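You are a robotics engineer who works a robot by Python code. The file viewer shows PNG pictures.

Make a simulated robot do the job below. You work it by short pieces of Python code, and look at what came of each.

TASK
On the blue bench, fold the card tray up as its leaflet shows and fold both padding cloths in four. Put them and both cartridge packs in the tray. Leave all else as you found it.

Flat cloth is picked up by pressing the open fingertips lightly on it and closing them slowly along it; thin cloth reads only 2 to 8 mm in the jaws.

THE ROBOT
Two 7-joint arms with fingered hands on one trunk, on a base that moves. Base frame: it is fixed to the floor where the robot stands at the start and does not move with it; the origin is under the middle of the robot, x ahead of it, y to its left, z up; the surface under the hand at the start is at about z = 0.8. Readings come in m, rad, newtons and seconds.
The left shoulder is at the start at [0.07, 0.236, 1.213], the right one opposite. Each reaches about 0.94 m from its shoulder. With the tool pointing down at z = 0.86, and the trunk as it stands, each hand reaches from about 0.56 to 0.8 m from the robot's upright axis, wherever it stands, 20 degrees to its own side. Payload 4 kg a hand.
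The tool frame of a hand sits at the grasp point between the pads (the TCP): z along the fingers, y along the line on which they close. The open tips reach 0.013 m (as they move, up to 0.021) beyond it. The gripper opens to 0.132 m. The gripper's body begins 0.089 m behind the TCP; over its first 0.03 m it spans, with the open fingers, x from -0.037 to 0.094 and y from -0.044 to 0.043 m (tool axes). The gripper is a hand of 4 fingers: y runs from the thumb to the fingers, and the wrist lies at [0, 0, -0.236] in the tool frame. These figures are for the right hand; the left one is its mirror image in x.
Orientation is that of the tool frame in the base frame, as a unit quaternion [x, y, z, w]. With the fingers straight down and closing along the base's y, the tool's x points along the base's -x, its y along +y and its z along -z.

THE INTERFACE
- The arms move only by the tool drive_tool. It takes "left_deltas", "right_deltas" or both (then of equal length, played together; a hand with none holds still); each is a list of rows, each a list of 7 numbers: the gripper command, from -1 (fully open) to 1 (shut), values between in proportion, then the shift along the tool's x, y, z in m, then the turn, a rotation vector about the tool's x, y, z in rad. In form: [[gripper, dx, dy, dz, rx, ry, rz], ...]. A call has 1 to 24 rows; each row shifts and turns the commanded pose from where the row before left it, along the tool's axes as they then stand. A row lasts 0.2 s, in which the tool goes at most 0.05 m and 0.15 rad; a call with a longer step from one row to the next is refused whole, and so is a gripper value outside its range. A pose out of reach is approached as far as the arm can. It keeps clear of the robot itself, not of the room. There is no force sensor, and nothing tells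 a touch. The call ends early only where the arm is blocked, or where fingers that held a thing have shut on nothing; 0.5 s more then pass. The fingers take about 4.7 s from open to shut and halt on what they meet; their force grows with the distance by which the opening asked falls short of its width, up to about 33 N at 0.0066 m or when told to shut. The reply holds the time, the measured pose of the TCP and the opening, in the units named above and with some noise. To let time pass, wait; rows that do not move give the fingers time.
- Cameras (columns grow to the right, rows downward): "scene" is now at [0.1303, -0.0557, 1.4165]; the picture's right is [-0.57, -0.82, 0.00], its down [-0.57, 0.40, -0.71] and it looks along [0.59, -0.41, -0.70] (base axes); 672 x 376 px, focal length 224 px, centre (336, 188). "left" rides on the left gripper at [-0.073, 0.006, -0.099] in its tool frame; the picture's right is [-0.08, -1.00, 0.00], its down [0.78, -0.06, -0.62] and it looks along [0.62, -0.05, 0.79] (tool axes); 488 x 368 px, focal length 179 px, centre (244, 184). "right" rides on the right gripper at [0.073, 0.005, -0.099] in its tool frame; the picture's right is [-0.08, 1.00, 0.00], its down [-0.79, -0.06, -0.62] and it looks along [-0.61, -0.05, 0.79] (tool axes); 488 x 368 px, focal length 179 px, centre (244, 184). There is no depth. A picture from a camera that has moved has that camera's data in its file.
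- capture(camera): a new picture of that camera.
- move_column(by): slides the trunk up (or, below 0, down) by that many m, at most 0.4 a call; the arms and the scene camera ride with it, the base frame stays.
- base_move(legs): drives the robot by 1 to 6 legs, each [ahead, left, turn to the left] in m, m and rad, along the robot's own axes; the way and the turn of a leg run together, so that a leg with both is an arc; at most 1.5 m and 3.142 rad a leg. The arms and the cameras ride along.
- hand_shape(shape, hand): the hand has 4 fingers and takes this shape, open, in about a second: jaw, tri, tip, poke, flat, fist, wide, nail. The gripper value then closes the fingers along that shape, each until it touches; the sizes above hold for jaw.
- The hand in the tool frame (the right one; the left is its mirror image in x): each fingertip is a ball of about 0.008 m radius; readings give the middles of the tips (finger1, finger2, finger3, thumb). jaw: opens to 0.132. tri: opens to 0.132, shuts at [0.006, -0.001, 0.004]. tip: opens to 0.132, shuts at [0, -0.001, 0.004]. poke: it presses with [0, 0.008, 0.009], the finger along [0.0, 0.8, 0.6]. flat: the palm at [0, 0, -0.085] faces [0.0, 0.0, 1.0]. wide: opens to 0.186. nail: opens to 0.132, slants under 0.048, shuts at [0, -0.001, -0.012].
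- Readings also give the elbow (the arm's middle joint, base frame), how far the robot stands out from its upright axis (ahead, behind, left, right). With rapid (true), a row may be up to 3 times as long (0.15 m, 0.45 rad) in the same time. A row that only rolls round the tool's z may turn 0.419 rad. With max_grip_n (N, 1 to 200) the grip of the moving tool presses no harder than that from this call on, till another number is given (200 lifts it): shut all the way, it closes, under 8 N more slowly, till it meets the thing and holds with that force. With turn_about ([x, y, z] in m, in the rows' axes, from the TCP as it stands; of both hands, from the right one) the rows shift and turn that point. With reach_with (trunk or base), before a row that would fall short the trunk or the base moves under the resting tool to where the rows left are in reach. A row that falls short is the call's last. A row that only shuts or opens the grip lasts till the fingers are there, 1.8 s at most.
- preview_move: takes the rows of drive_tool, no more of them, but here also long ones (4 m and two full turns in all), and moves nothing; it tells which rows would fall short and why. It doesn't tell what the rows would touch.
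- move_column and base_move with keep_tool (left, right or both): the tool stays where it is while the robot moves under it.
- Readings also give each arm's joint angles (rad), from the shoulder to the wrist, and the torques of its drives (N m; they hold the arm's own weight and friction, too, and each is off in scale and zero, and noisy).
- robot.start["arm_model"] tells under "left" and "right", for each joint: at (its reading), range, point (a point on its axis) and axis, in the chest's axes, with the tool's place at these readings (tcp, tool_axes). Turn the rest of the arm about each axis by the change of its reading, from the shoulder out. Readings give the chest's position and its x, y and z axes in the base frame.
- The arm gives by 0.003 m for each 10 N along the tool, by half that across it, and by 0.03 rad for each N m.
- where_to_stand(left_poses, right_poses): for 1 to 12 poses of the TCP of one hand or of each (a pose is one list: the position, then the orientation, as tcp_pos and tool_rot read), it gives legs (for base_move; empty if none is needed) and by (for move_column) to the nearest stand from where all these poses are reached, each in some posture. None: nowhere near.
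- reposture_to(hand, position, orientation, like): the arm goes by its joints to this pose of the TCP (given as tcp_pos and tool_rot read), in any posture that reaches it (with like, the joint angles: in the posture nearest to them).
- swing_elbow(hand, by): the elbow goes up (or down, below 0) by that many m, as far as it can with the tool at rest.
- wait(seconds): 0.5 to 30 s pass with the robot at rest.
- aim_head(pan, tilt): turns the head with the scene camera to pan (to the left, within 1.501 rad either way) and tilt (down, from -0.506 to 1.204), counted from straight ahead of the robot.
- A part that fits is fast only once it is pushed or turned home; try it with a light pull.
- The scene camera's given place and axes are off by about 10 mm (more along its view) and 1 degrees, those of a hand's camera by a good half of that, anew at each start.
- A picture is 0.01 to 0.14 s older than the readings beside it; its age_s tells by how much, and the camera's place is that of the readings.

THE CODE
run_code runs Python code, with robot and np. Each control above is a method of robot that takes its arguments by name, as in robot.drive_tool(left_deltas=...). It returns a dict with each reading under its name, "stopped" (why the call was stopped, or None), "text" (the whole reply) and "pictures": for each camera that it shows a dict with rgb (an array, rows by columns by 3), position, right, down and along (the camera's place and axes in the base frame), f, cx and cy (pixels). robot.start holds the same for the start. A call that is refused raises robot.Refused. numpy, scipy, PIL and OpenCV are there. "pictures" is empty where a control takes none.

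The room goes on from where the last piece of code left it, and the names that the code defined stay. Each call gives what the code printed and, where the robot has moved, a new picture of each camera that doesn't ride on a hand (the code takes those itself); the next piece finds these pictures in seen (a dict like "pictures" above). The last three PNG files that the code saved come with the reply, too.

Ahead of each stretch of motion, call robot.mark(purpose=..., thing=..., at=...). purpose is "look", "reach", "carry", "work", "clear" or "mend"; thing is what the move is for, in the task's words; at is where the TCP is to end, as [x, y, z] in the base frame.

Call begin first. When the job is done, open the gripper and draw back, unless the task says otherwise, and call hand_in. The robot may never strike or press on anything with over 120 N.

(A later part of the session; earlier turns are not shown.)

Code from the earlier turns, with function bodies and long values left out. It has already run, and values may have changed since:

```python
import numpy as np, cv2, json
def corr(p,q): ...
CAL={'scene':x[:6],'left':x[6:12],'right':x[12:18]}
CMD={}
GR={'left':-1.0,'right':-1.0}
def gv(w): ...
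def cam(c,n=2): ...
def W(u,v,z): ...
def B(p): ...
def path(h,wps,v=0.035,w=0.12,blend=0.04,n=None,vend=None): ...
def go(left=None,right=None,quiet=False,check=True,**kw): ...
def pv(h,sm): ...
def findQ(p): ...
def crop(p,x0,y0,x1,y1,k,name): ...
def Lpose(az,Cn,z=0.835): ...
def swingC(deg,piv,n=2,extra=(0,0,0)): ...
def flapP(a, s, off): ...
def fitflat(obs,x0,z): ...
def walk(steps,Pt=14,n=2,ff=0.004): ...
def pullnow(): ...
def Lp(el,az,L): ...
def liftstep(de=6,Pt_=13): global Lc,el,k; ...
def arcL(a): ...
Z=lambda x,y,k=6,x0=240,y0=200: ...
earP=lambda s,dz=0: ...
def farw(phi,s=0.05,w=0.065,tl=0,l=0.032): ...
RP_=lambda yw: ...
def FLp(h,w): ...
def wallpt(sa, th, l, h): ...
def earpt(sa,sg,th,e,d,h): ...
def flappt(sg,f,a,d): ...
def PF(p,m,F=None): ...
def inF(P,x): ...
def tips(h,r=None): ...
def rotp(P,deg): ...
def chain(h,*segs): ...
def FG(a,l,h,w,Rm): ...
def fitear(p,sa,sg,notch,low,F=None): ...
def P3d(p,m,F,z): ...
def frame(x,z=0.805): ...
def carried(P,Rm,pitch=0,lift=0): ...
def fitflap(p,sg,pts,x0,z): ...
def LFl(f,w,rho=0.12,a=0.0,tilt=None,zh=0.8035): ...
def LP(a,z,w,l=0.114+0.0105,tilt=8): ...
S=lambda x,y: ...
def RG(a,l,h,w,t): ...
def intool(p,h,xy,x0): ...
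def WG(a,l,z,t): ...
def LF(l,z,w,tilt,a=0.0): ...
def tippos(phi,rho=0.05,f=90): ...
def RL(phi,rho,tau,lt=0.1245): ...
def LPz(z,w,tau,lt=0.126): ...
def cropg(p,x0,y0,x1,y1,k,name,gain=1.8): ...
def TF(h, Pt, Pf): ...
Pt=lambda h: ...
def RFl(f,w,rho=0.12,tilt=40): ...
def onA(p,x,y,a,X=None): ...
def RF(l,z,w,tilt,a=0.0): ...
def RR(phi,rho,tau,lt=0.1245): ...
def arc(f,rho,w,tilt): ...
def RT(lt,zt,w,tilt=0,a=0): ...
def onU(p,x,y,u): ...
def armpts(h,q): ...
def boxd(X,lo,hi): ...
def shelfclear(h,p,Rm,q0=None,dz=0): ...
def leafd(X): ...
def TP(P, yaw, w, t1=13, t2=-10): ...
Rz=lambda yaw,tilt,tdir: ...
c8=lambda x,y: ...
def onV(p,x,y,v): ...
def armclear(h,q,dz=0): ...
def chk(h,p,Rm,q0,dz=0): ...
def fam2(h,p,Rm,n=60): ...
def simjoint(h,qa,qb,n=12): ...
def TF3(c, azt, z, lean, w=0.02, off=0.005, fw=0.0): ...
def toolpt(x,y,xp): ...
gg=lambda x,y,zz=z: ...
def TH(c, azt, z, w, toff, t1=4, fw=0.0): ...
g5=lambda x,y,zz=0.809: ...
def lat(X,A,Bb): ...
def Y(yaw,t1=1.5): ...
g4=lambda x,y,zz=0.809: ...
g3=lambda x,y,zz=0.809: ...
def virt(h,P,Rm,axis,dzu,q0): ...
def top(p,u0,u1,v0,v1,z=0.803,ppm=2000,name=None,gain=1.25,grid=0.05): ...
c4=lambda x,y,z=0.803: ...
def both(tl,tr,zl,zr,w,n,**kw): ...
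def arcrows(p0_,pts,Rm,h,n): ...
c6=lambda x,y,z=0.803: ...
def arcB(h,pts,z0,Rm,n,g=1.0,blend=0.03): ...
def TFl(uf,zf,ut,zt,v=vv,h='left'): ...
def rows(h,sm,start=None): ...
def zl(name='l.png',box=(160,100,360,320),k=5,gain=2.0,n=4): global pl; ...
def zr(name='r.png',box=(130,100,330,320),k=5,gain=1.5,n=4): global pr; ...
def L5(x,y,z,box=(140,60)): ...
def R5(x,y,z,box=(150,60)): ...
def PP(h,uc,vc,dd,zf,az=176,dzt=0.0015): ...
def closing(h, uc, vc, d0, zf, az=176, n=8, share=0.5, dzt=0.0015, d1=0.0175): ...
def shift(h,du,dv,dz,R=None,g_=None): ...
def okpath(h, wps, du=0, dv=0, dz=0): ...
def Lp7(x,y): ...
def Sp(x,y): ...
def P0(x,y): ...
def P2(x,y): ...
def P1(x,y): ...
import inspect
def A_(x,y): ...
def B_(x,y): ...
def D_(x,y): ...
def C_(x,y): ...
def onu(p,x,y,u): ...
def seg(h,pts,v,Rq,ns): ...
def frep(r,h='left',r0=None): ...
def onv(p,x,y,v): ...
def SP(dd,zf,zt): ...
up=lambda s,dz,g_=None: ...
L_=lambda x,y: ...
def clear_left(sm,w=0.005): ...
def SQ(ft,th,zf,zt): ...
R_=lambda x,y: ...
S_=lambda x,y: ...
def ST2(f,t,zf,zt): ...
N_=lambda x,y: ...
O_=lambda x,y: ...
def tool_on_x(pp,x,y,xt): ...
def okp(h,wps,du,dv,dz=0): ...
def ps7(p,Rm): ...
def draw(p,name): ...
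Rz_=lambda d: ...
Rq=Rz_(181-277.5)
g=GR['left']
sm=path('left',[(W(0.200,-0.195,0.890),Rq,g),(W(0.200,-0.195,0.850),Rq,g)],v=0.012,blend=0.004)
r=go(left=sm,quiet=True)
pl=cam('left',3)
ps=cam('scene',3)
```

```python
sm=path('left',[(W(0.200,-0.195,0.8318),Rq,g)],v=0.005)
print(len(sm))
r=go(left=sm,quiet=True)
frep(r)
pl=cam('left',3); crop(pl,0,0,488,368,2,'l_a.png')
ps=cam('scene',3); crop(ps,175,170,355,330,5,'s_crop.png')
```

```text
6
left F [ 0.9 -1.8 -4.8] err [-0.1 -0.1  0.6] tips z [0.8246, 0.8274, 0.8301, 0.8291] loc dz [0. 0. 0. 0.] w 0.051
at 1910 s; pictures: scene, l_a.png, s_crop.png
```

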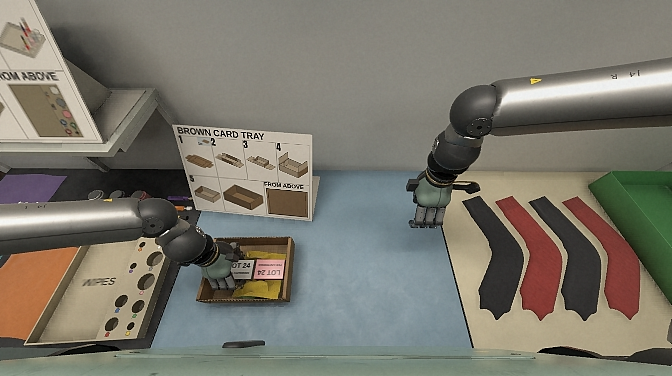

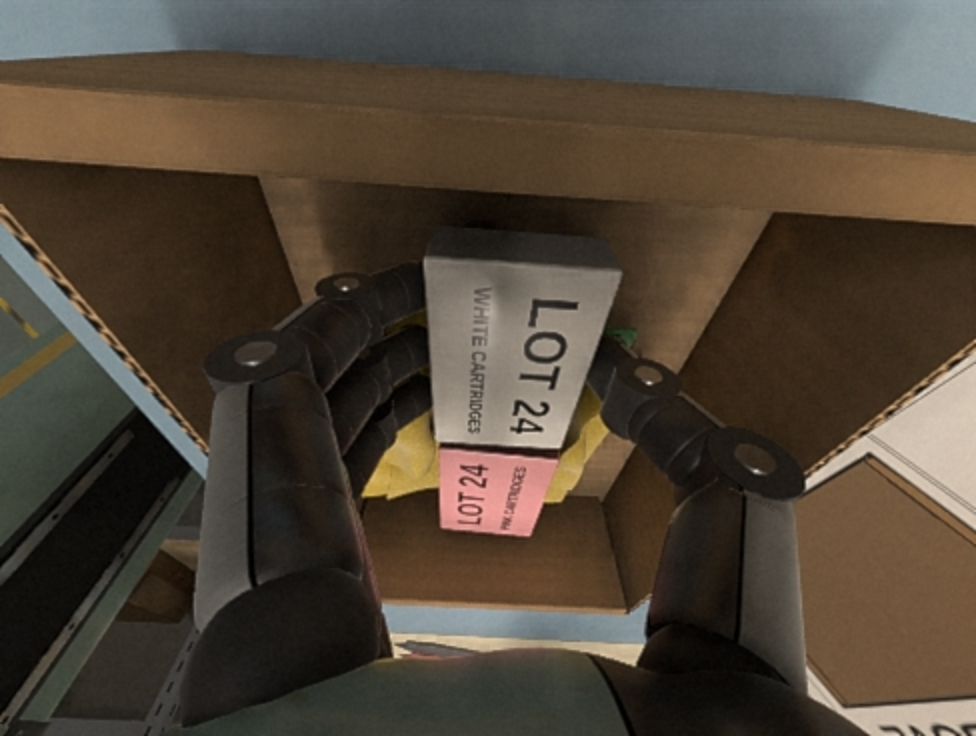

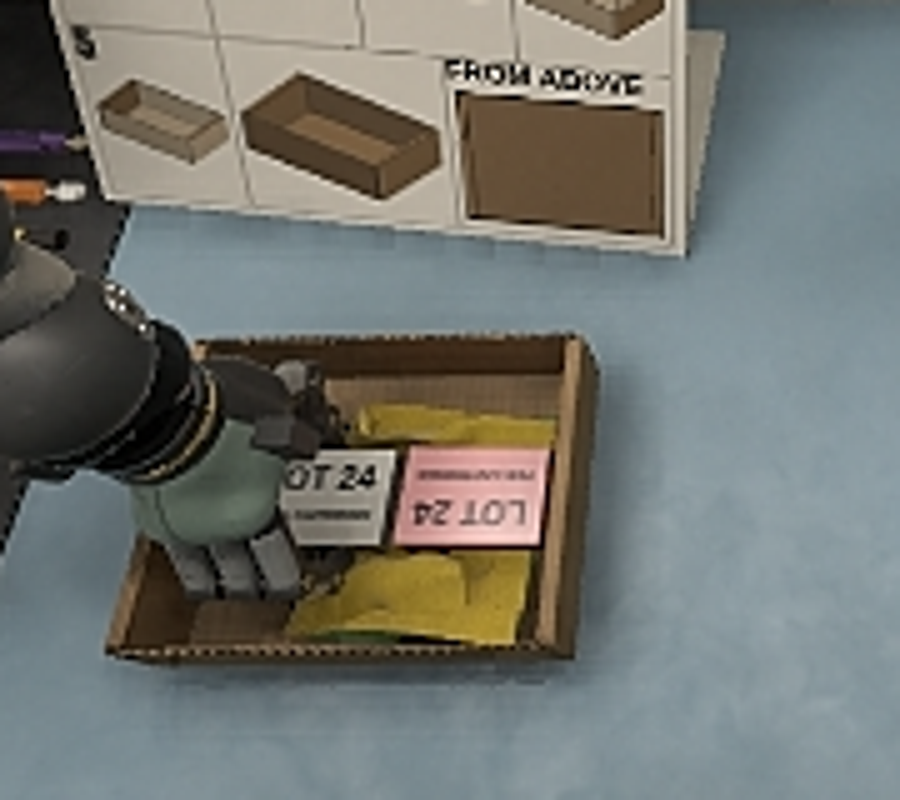

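```python
robot.mark(purpose='clear',thing='white cartridge pack',at=list(map(float,W(0.200,-0.195,0.905))))
seq=[(0.8315,0.057),(0.8320,0.062),(0.836,0.065),(0.848,0.066),(0.866,0.067),(0.886,0.069),(0.905,0.073)]
sm=[(W(0.200,-0.195,z),Rq,gv(w)) for z,w in seq]
r=go(left=sm,quiet=True)
frep(r)
pl=cam('left',3); crop(pl,0,0,488,368,2,'l_a.png')
ps=cam('scene',3); crop(ps,175,170,355,330,5,'s_crop.png')
```

```text
left F [ 0.2 -0.3  0.6] err [-0.  -0.6  0.1] tips z [0.8976, 0.8998, 0.9021, 0.9024] loc dz [-0.3  0.3  0.7 -0.5] w 0.0715
at 1912 s; pictures: scene, l_a.png, s_crop.png
```

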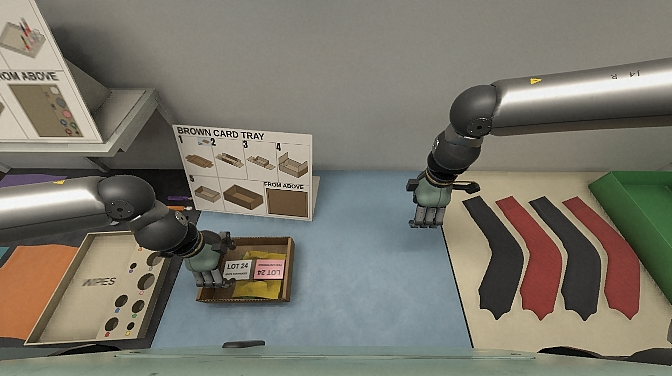

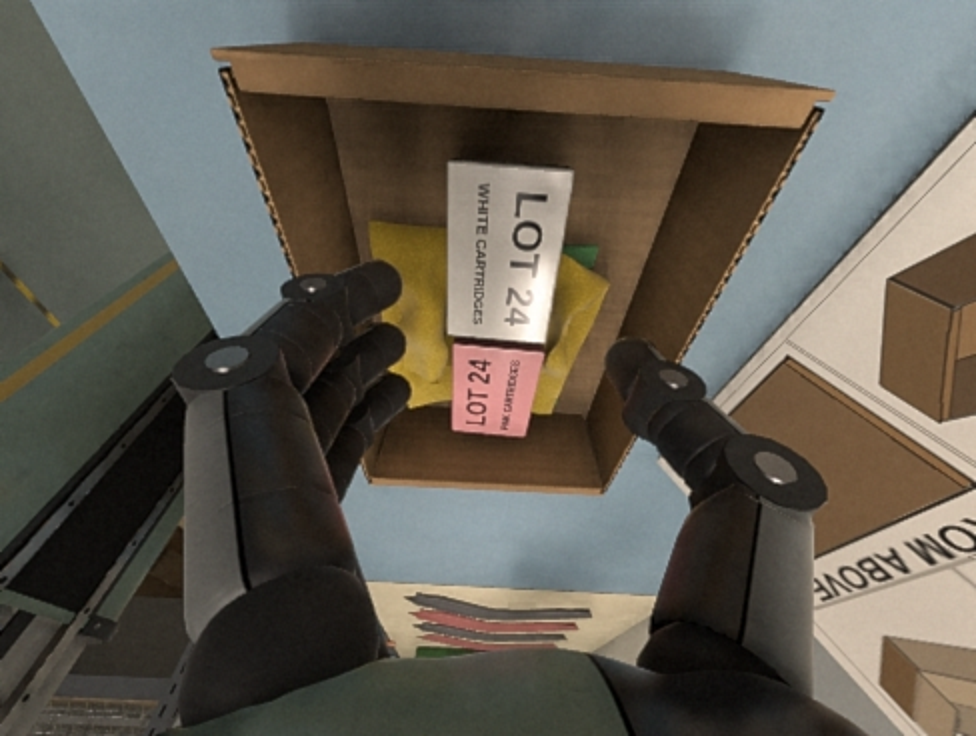

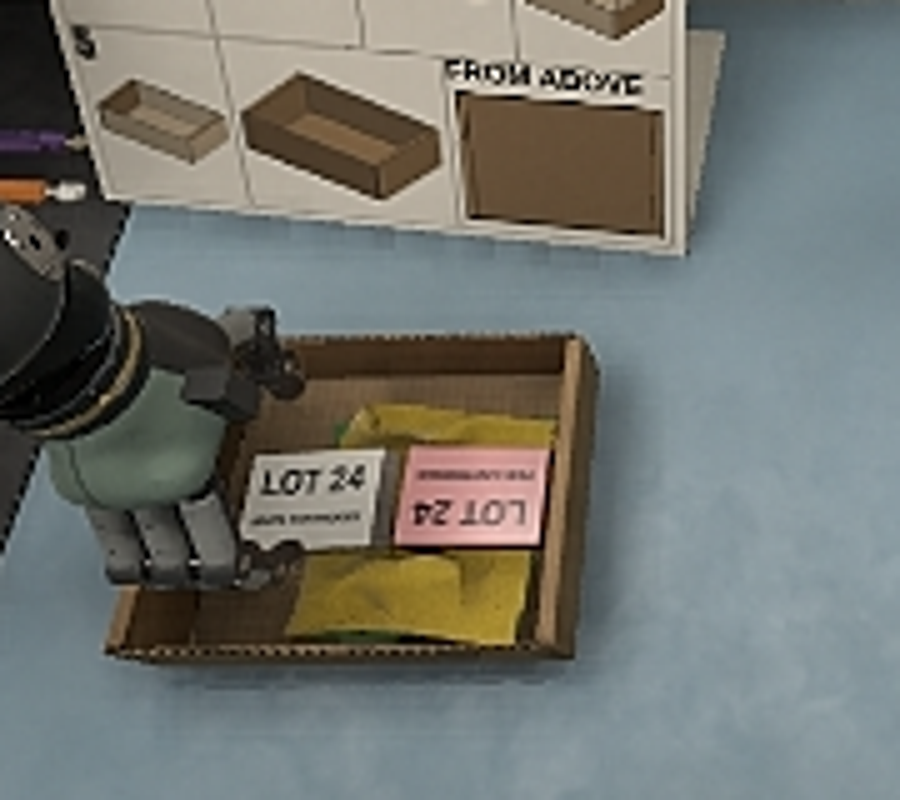

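```python
print(B(np.array(r['left_elbow'])) if 'left_elbow' in r else [k for k in r.keys()])
tgt=W(0.17,-0.10,1.01)
sm=path('left',[(W(0.198,-0.185,0.95),Rq,gv(0.09)),(tgt,Rq,gv(0.12))],v=0.025,blend=0.02)
print(len(sm),pv('left',sm))
```

```text
[0.0864 0.0754 1.322 ]
11 every row is in reach
at 1912 s; pictures: scene
```

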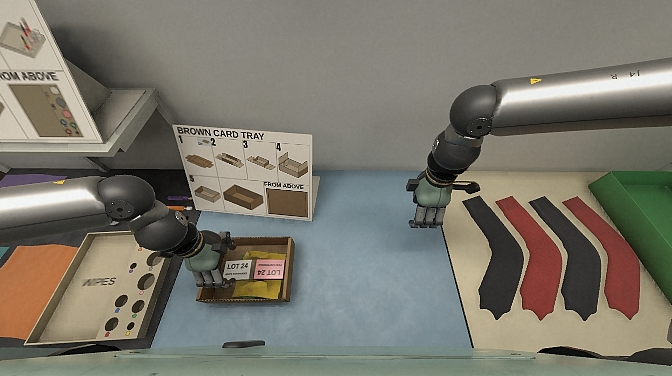

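```python
robot.mark(purpose='clear',thing='card tray',at=list(map(float,tgt)))
r=go(left=sm,quiet=True)
frep(r)
pl=cam('left',3); crop(pl,0,0,488,368,2,'l_a.png')
ps=cam('scene',4); crop(ps,175,170,355,330,5,'s_crop.png')
crop(ps,0,0,672,376,2,'s_full.png')
```

```text
left F [-1.2  0.4 11.8] err [0.3 0.  0.9] tips z [1.002, 1.0044, 1.0071, 1.0074] loc dz [0.7 1.3 1.4 0.5] w 0.1178
at 1915 s; pictures: scene, l_a.png, s_crop.png, s_full.png
```

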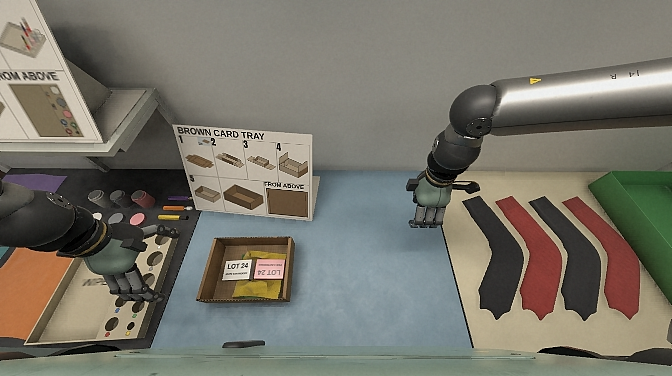

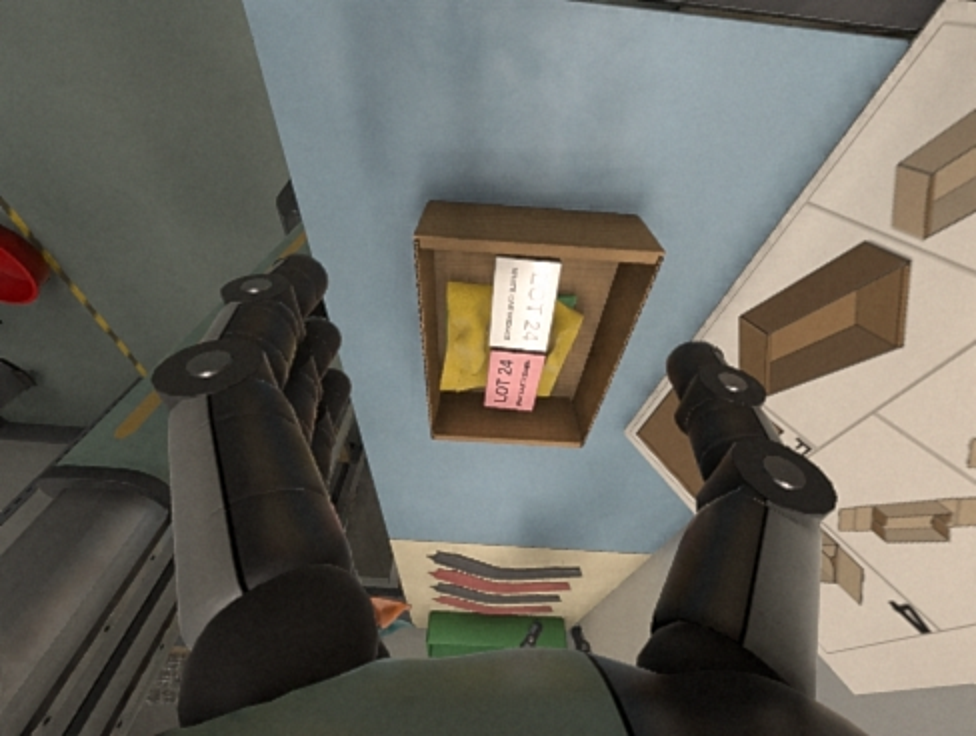

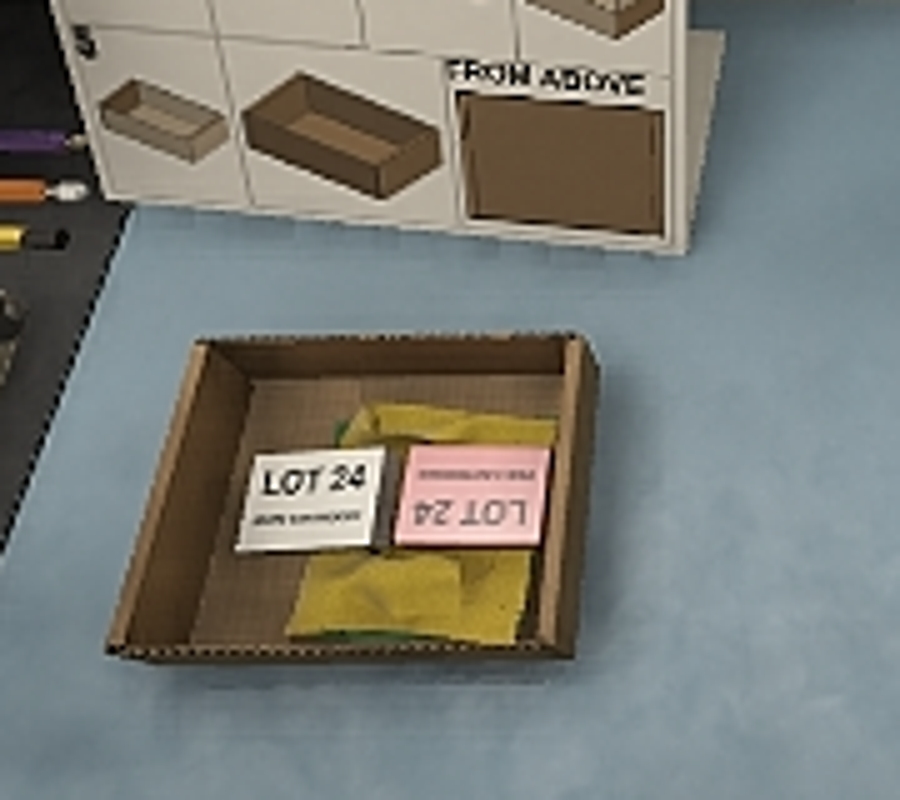

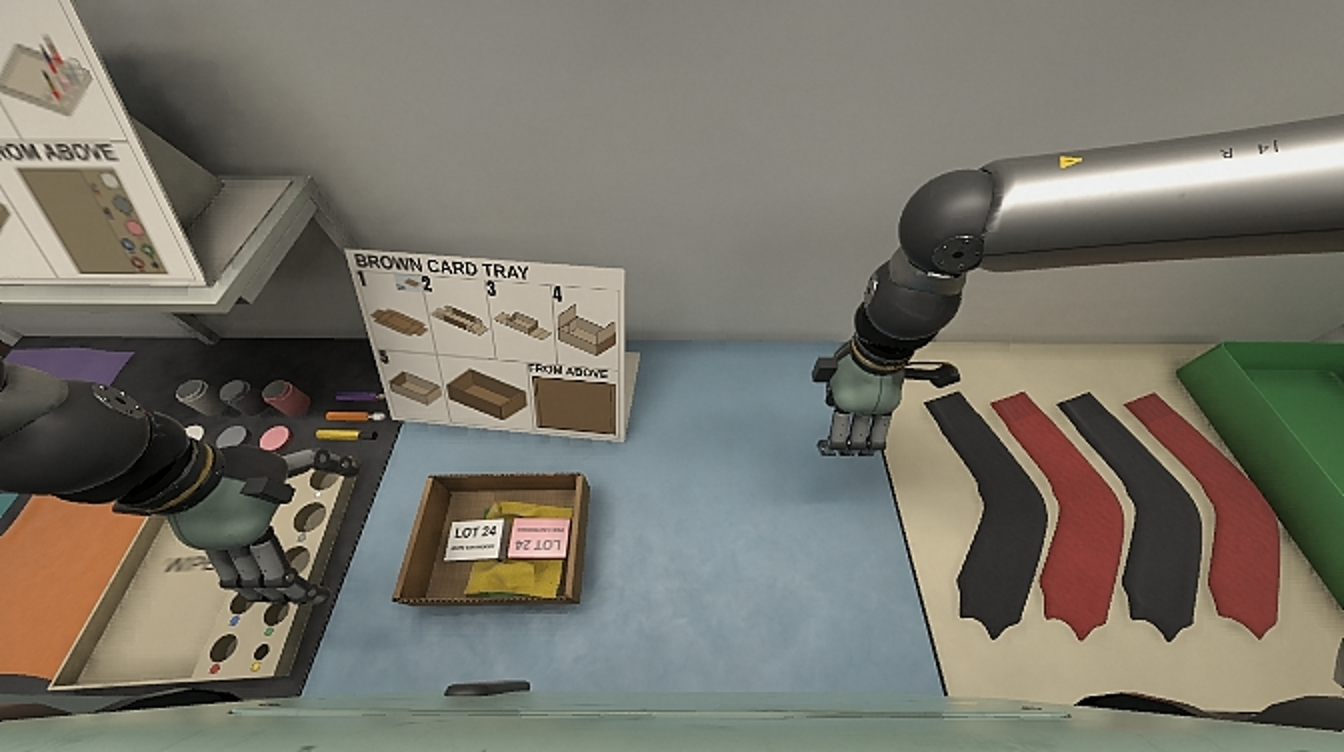

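```python
p0=robot.start['pictures']['scene']
try:
    p0c=corr(p0,CAL['scene'])
except Exception as e:
    print(e); p0c=p0
crop(p0,0,0,672,376,2,'start_full.png')
top(p0c,0.0,0.6,-1.0,0.45,0.803,800,'t0.png',1.25,0.1)
top(ps,0.0,0.6,-1.0,0.45,0.803,800,'t1.png',1.25,0.1)
```

```text
at 1915 s; pictures: start_full.png, t0.png, t1.png
```

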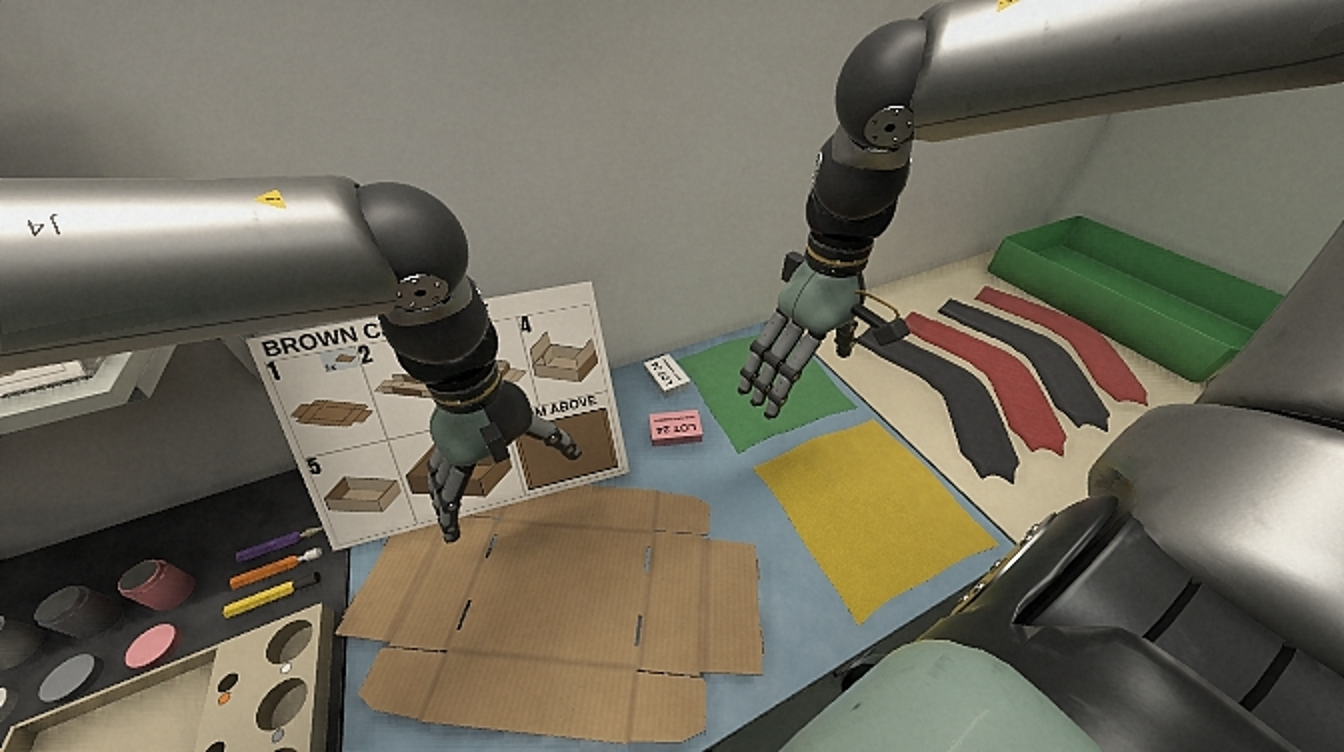

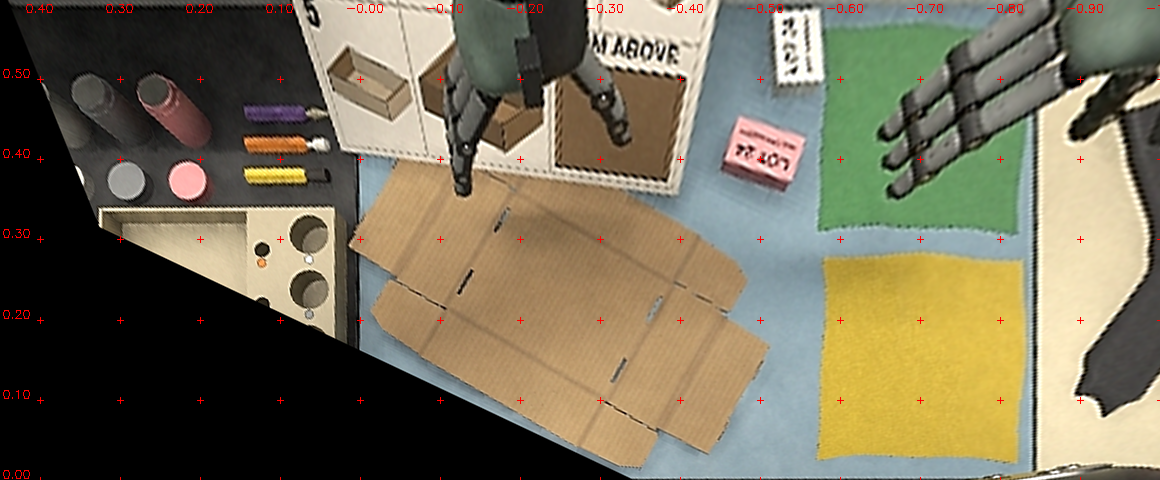

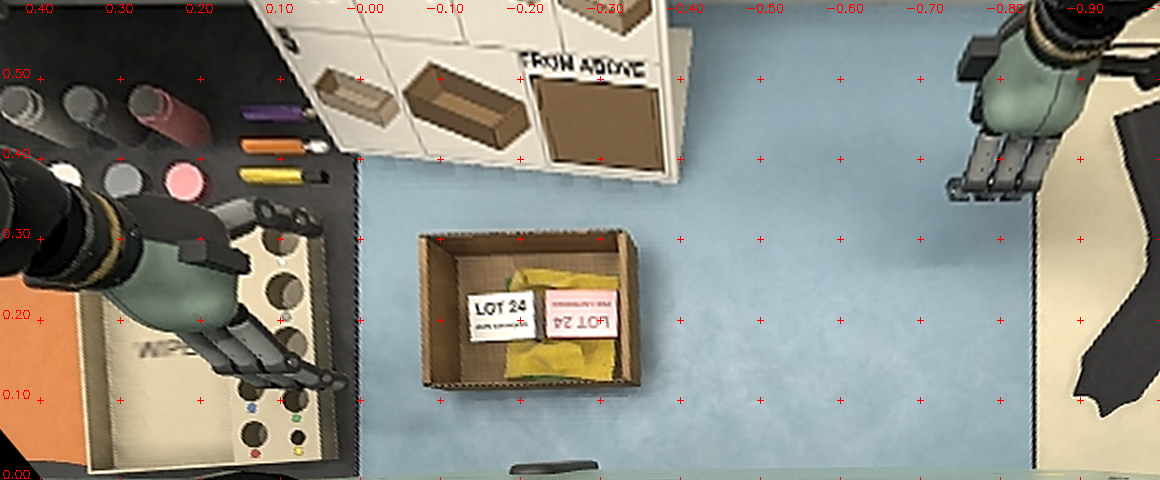

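Request:
hand_in()

```text
Handed in.
```

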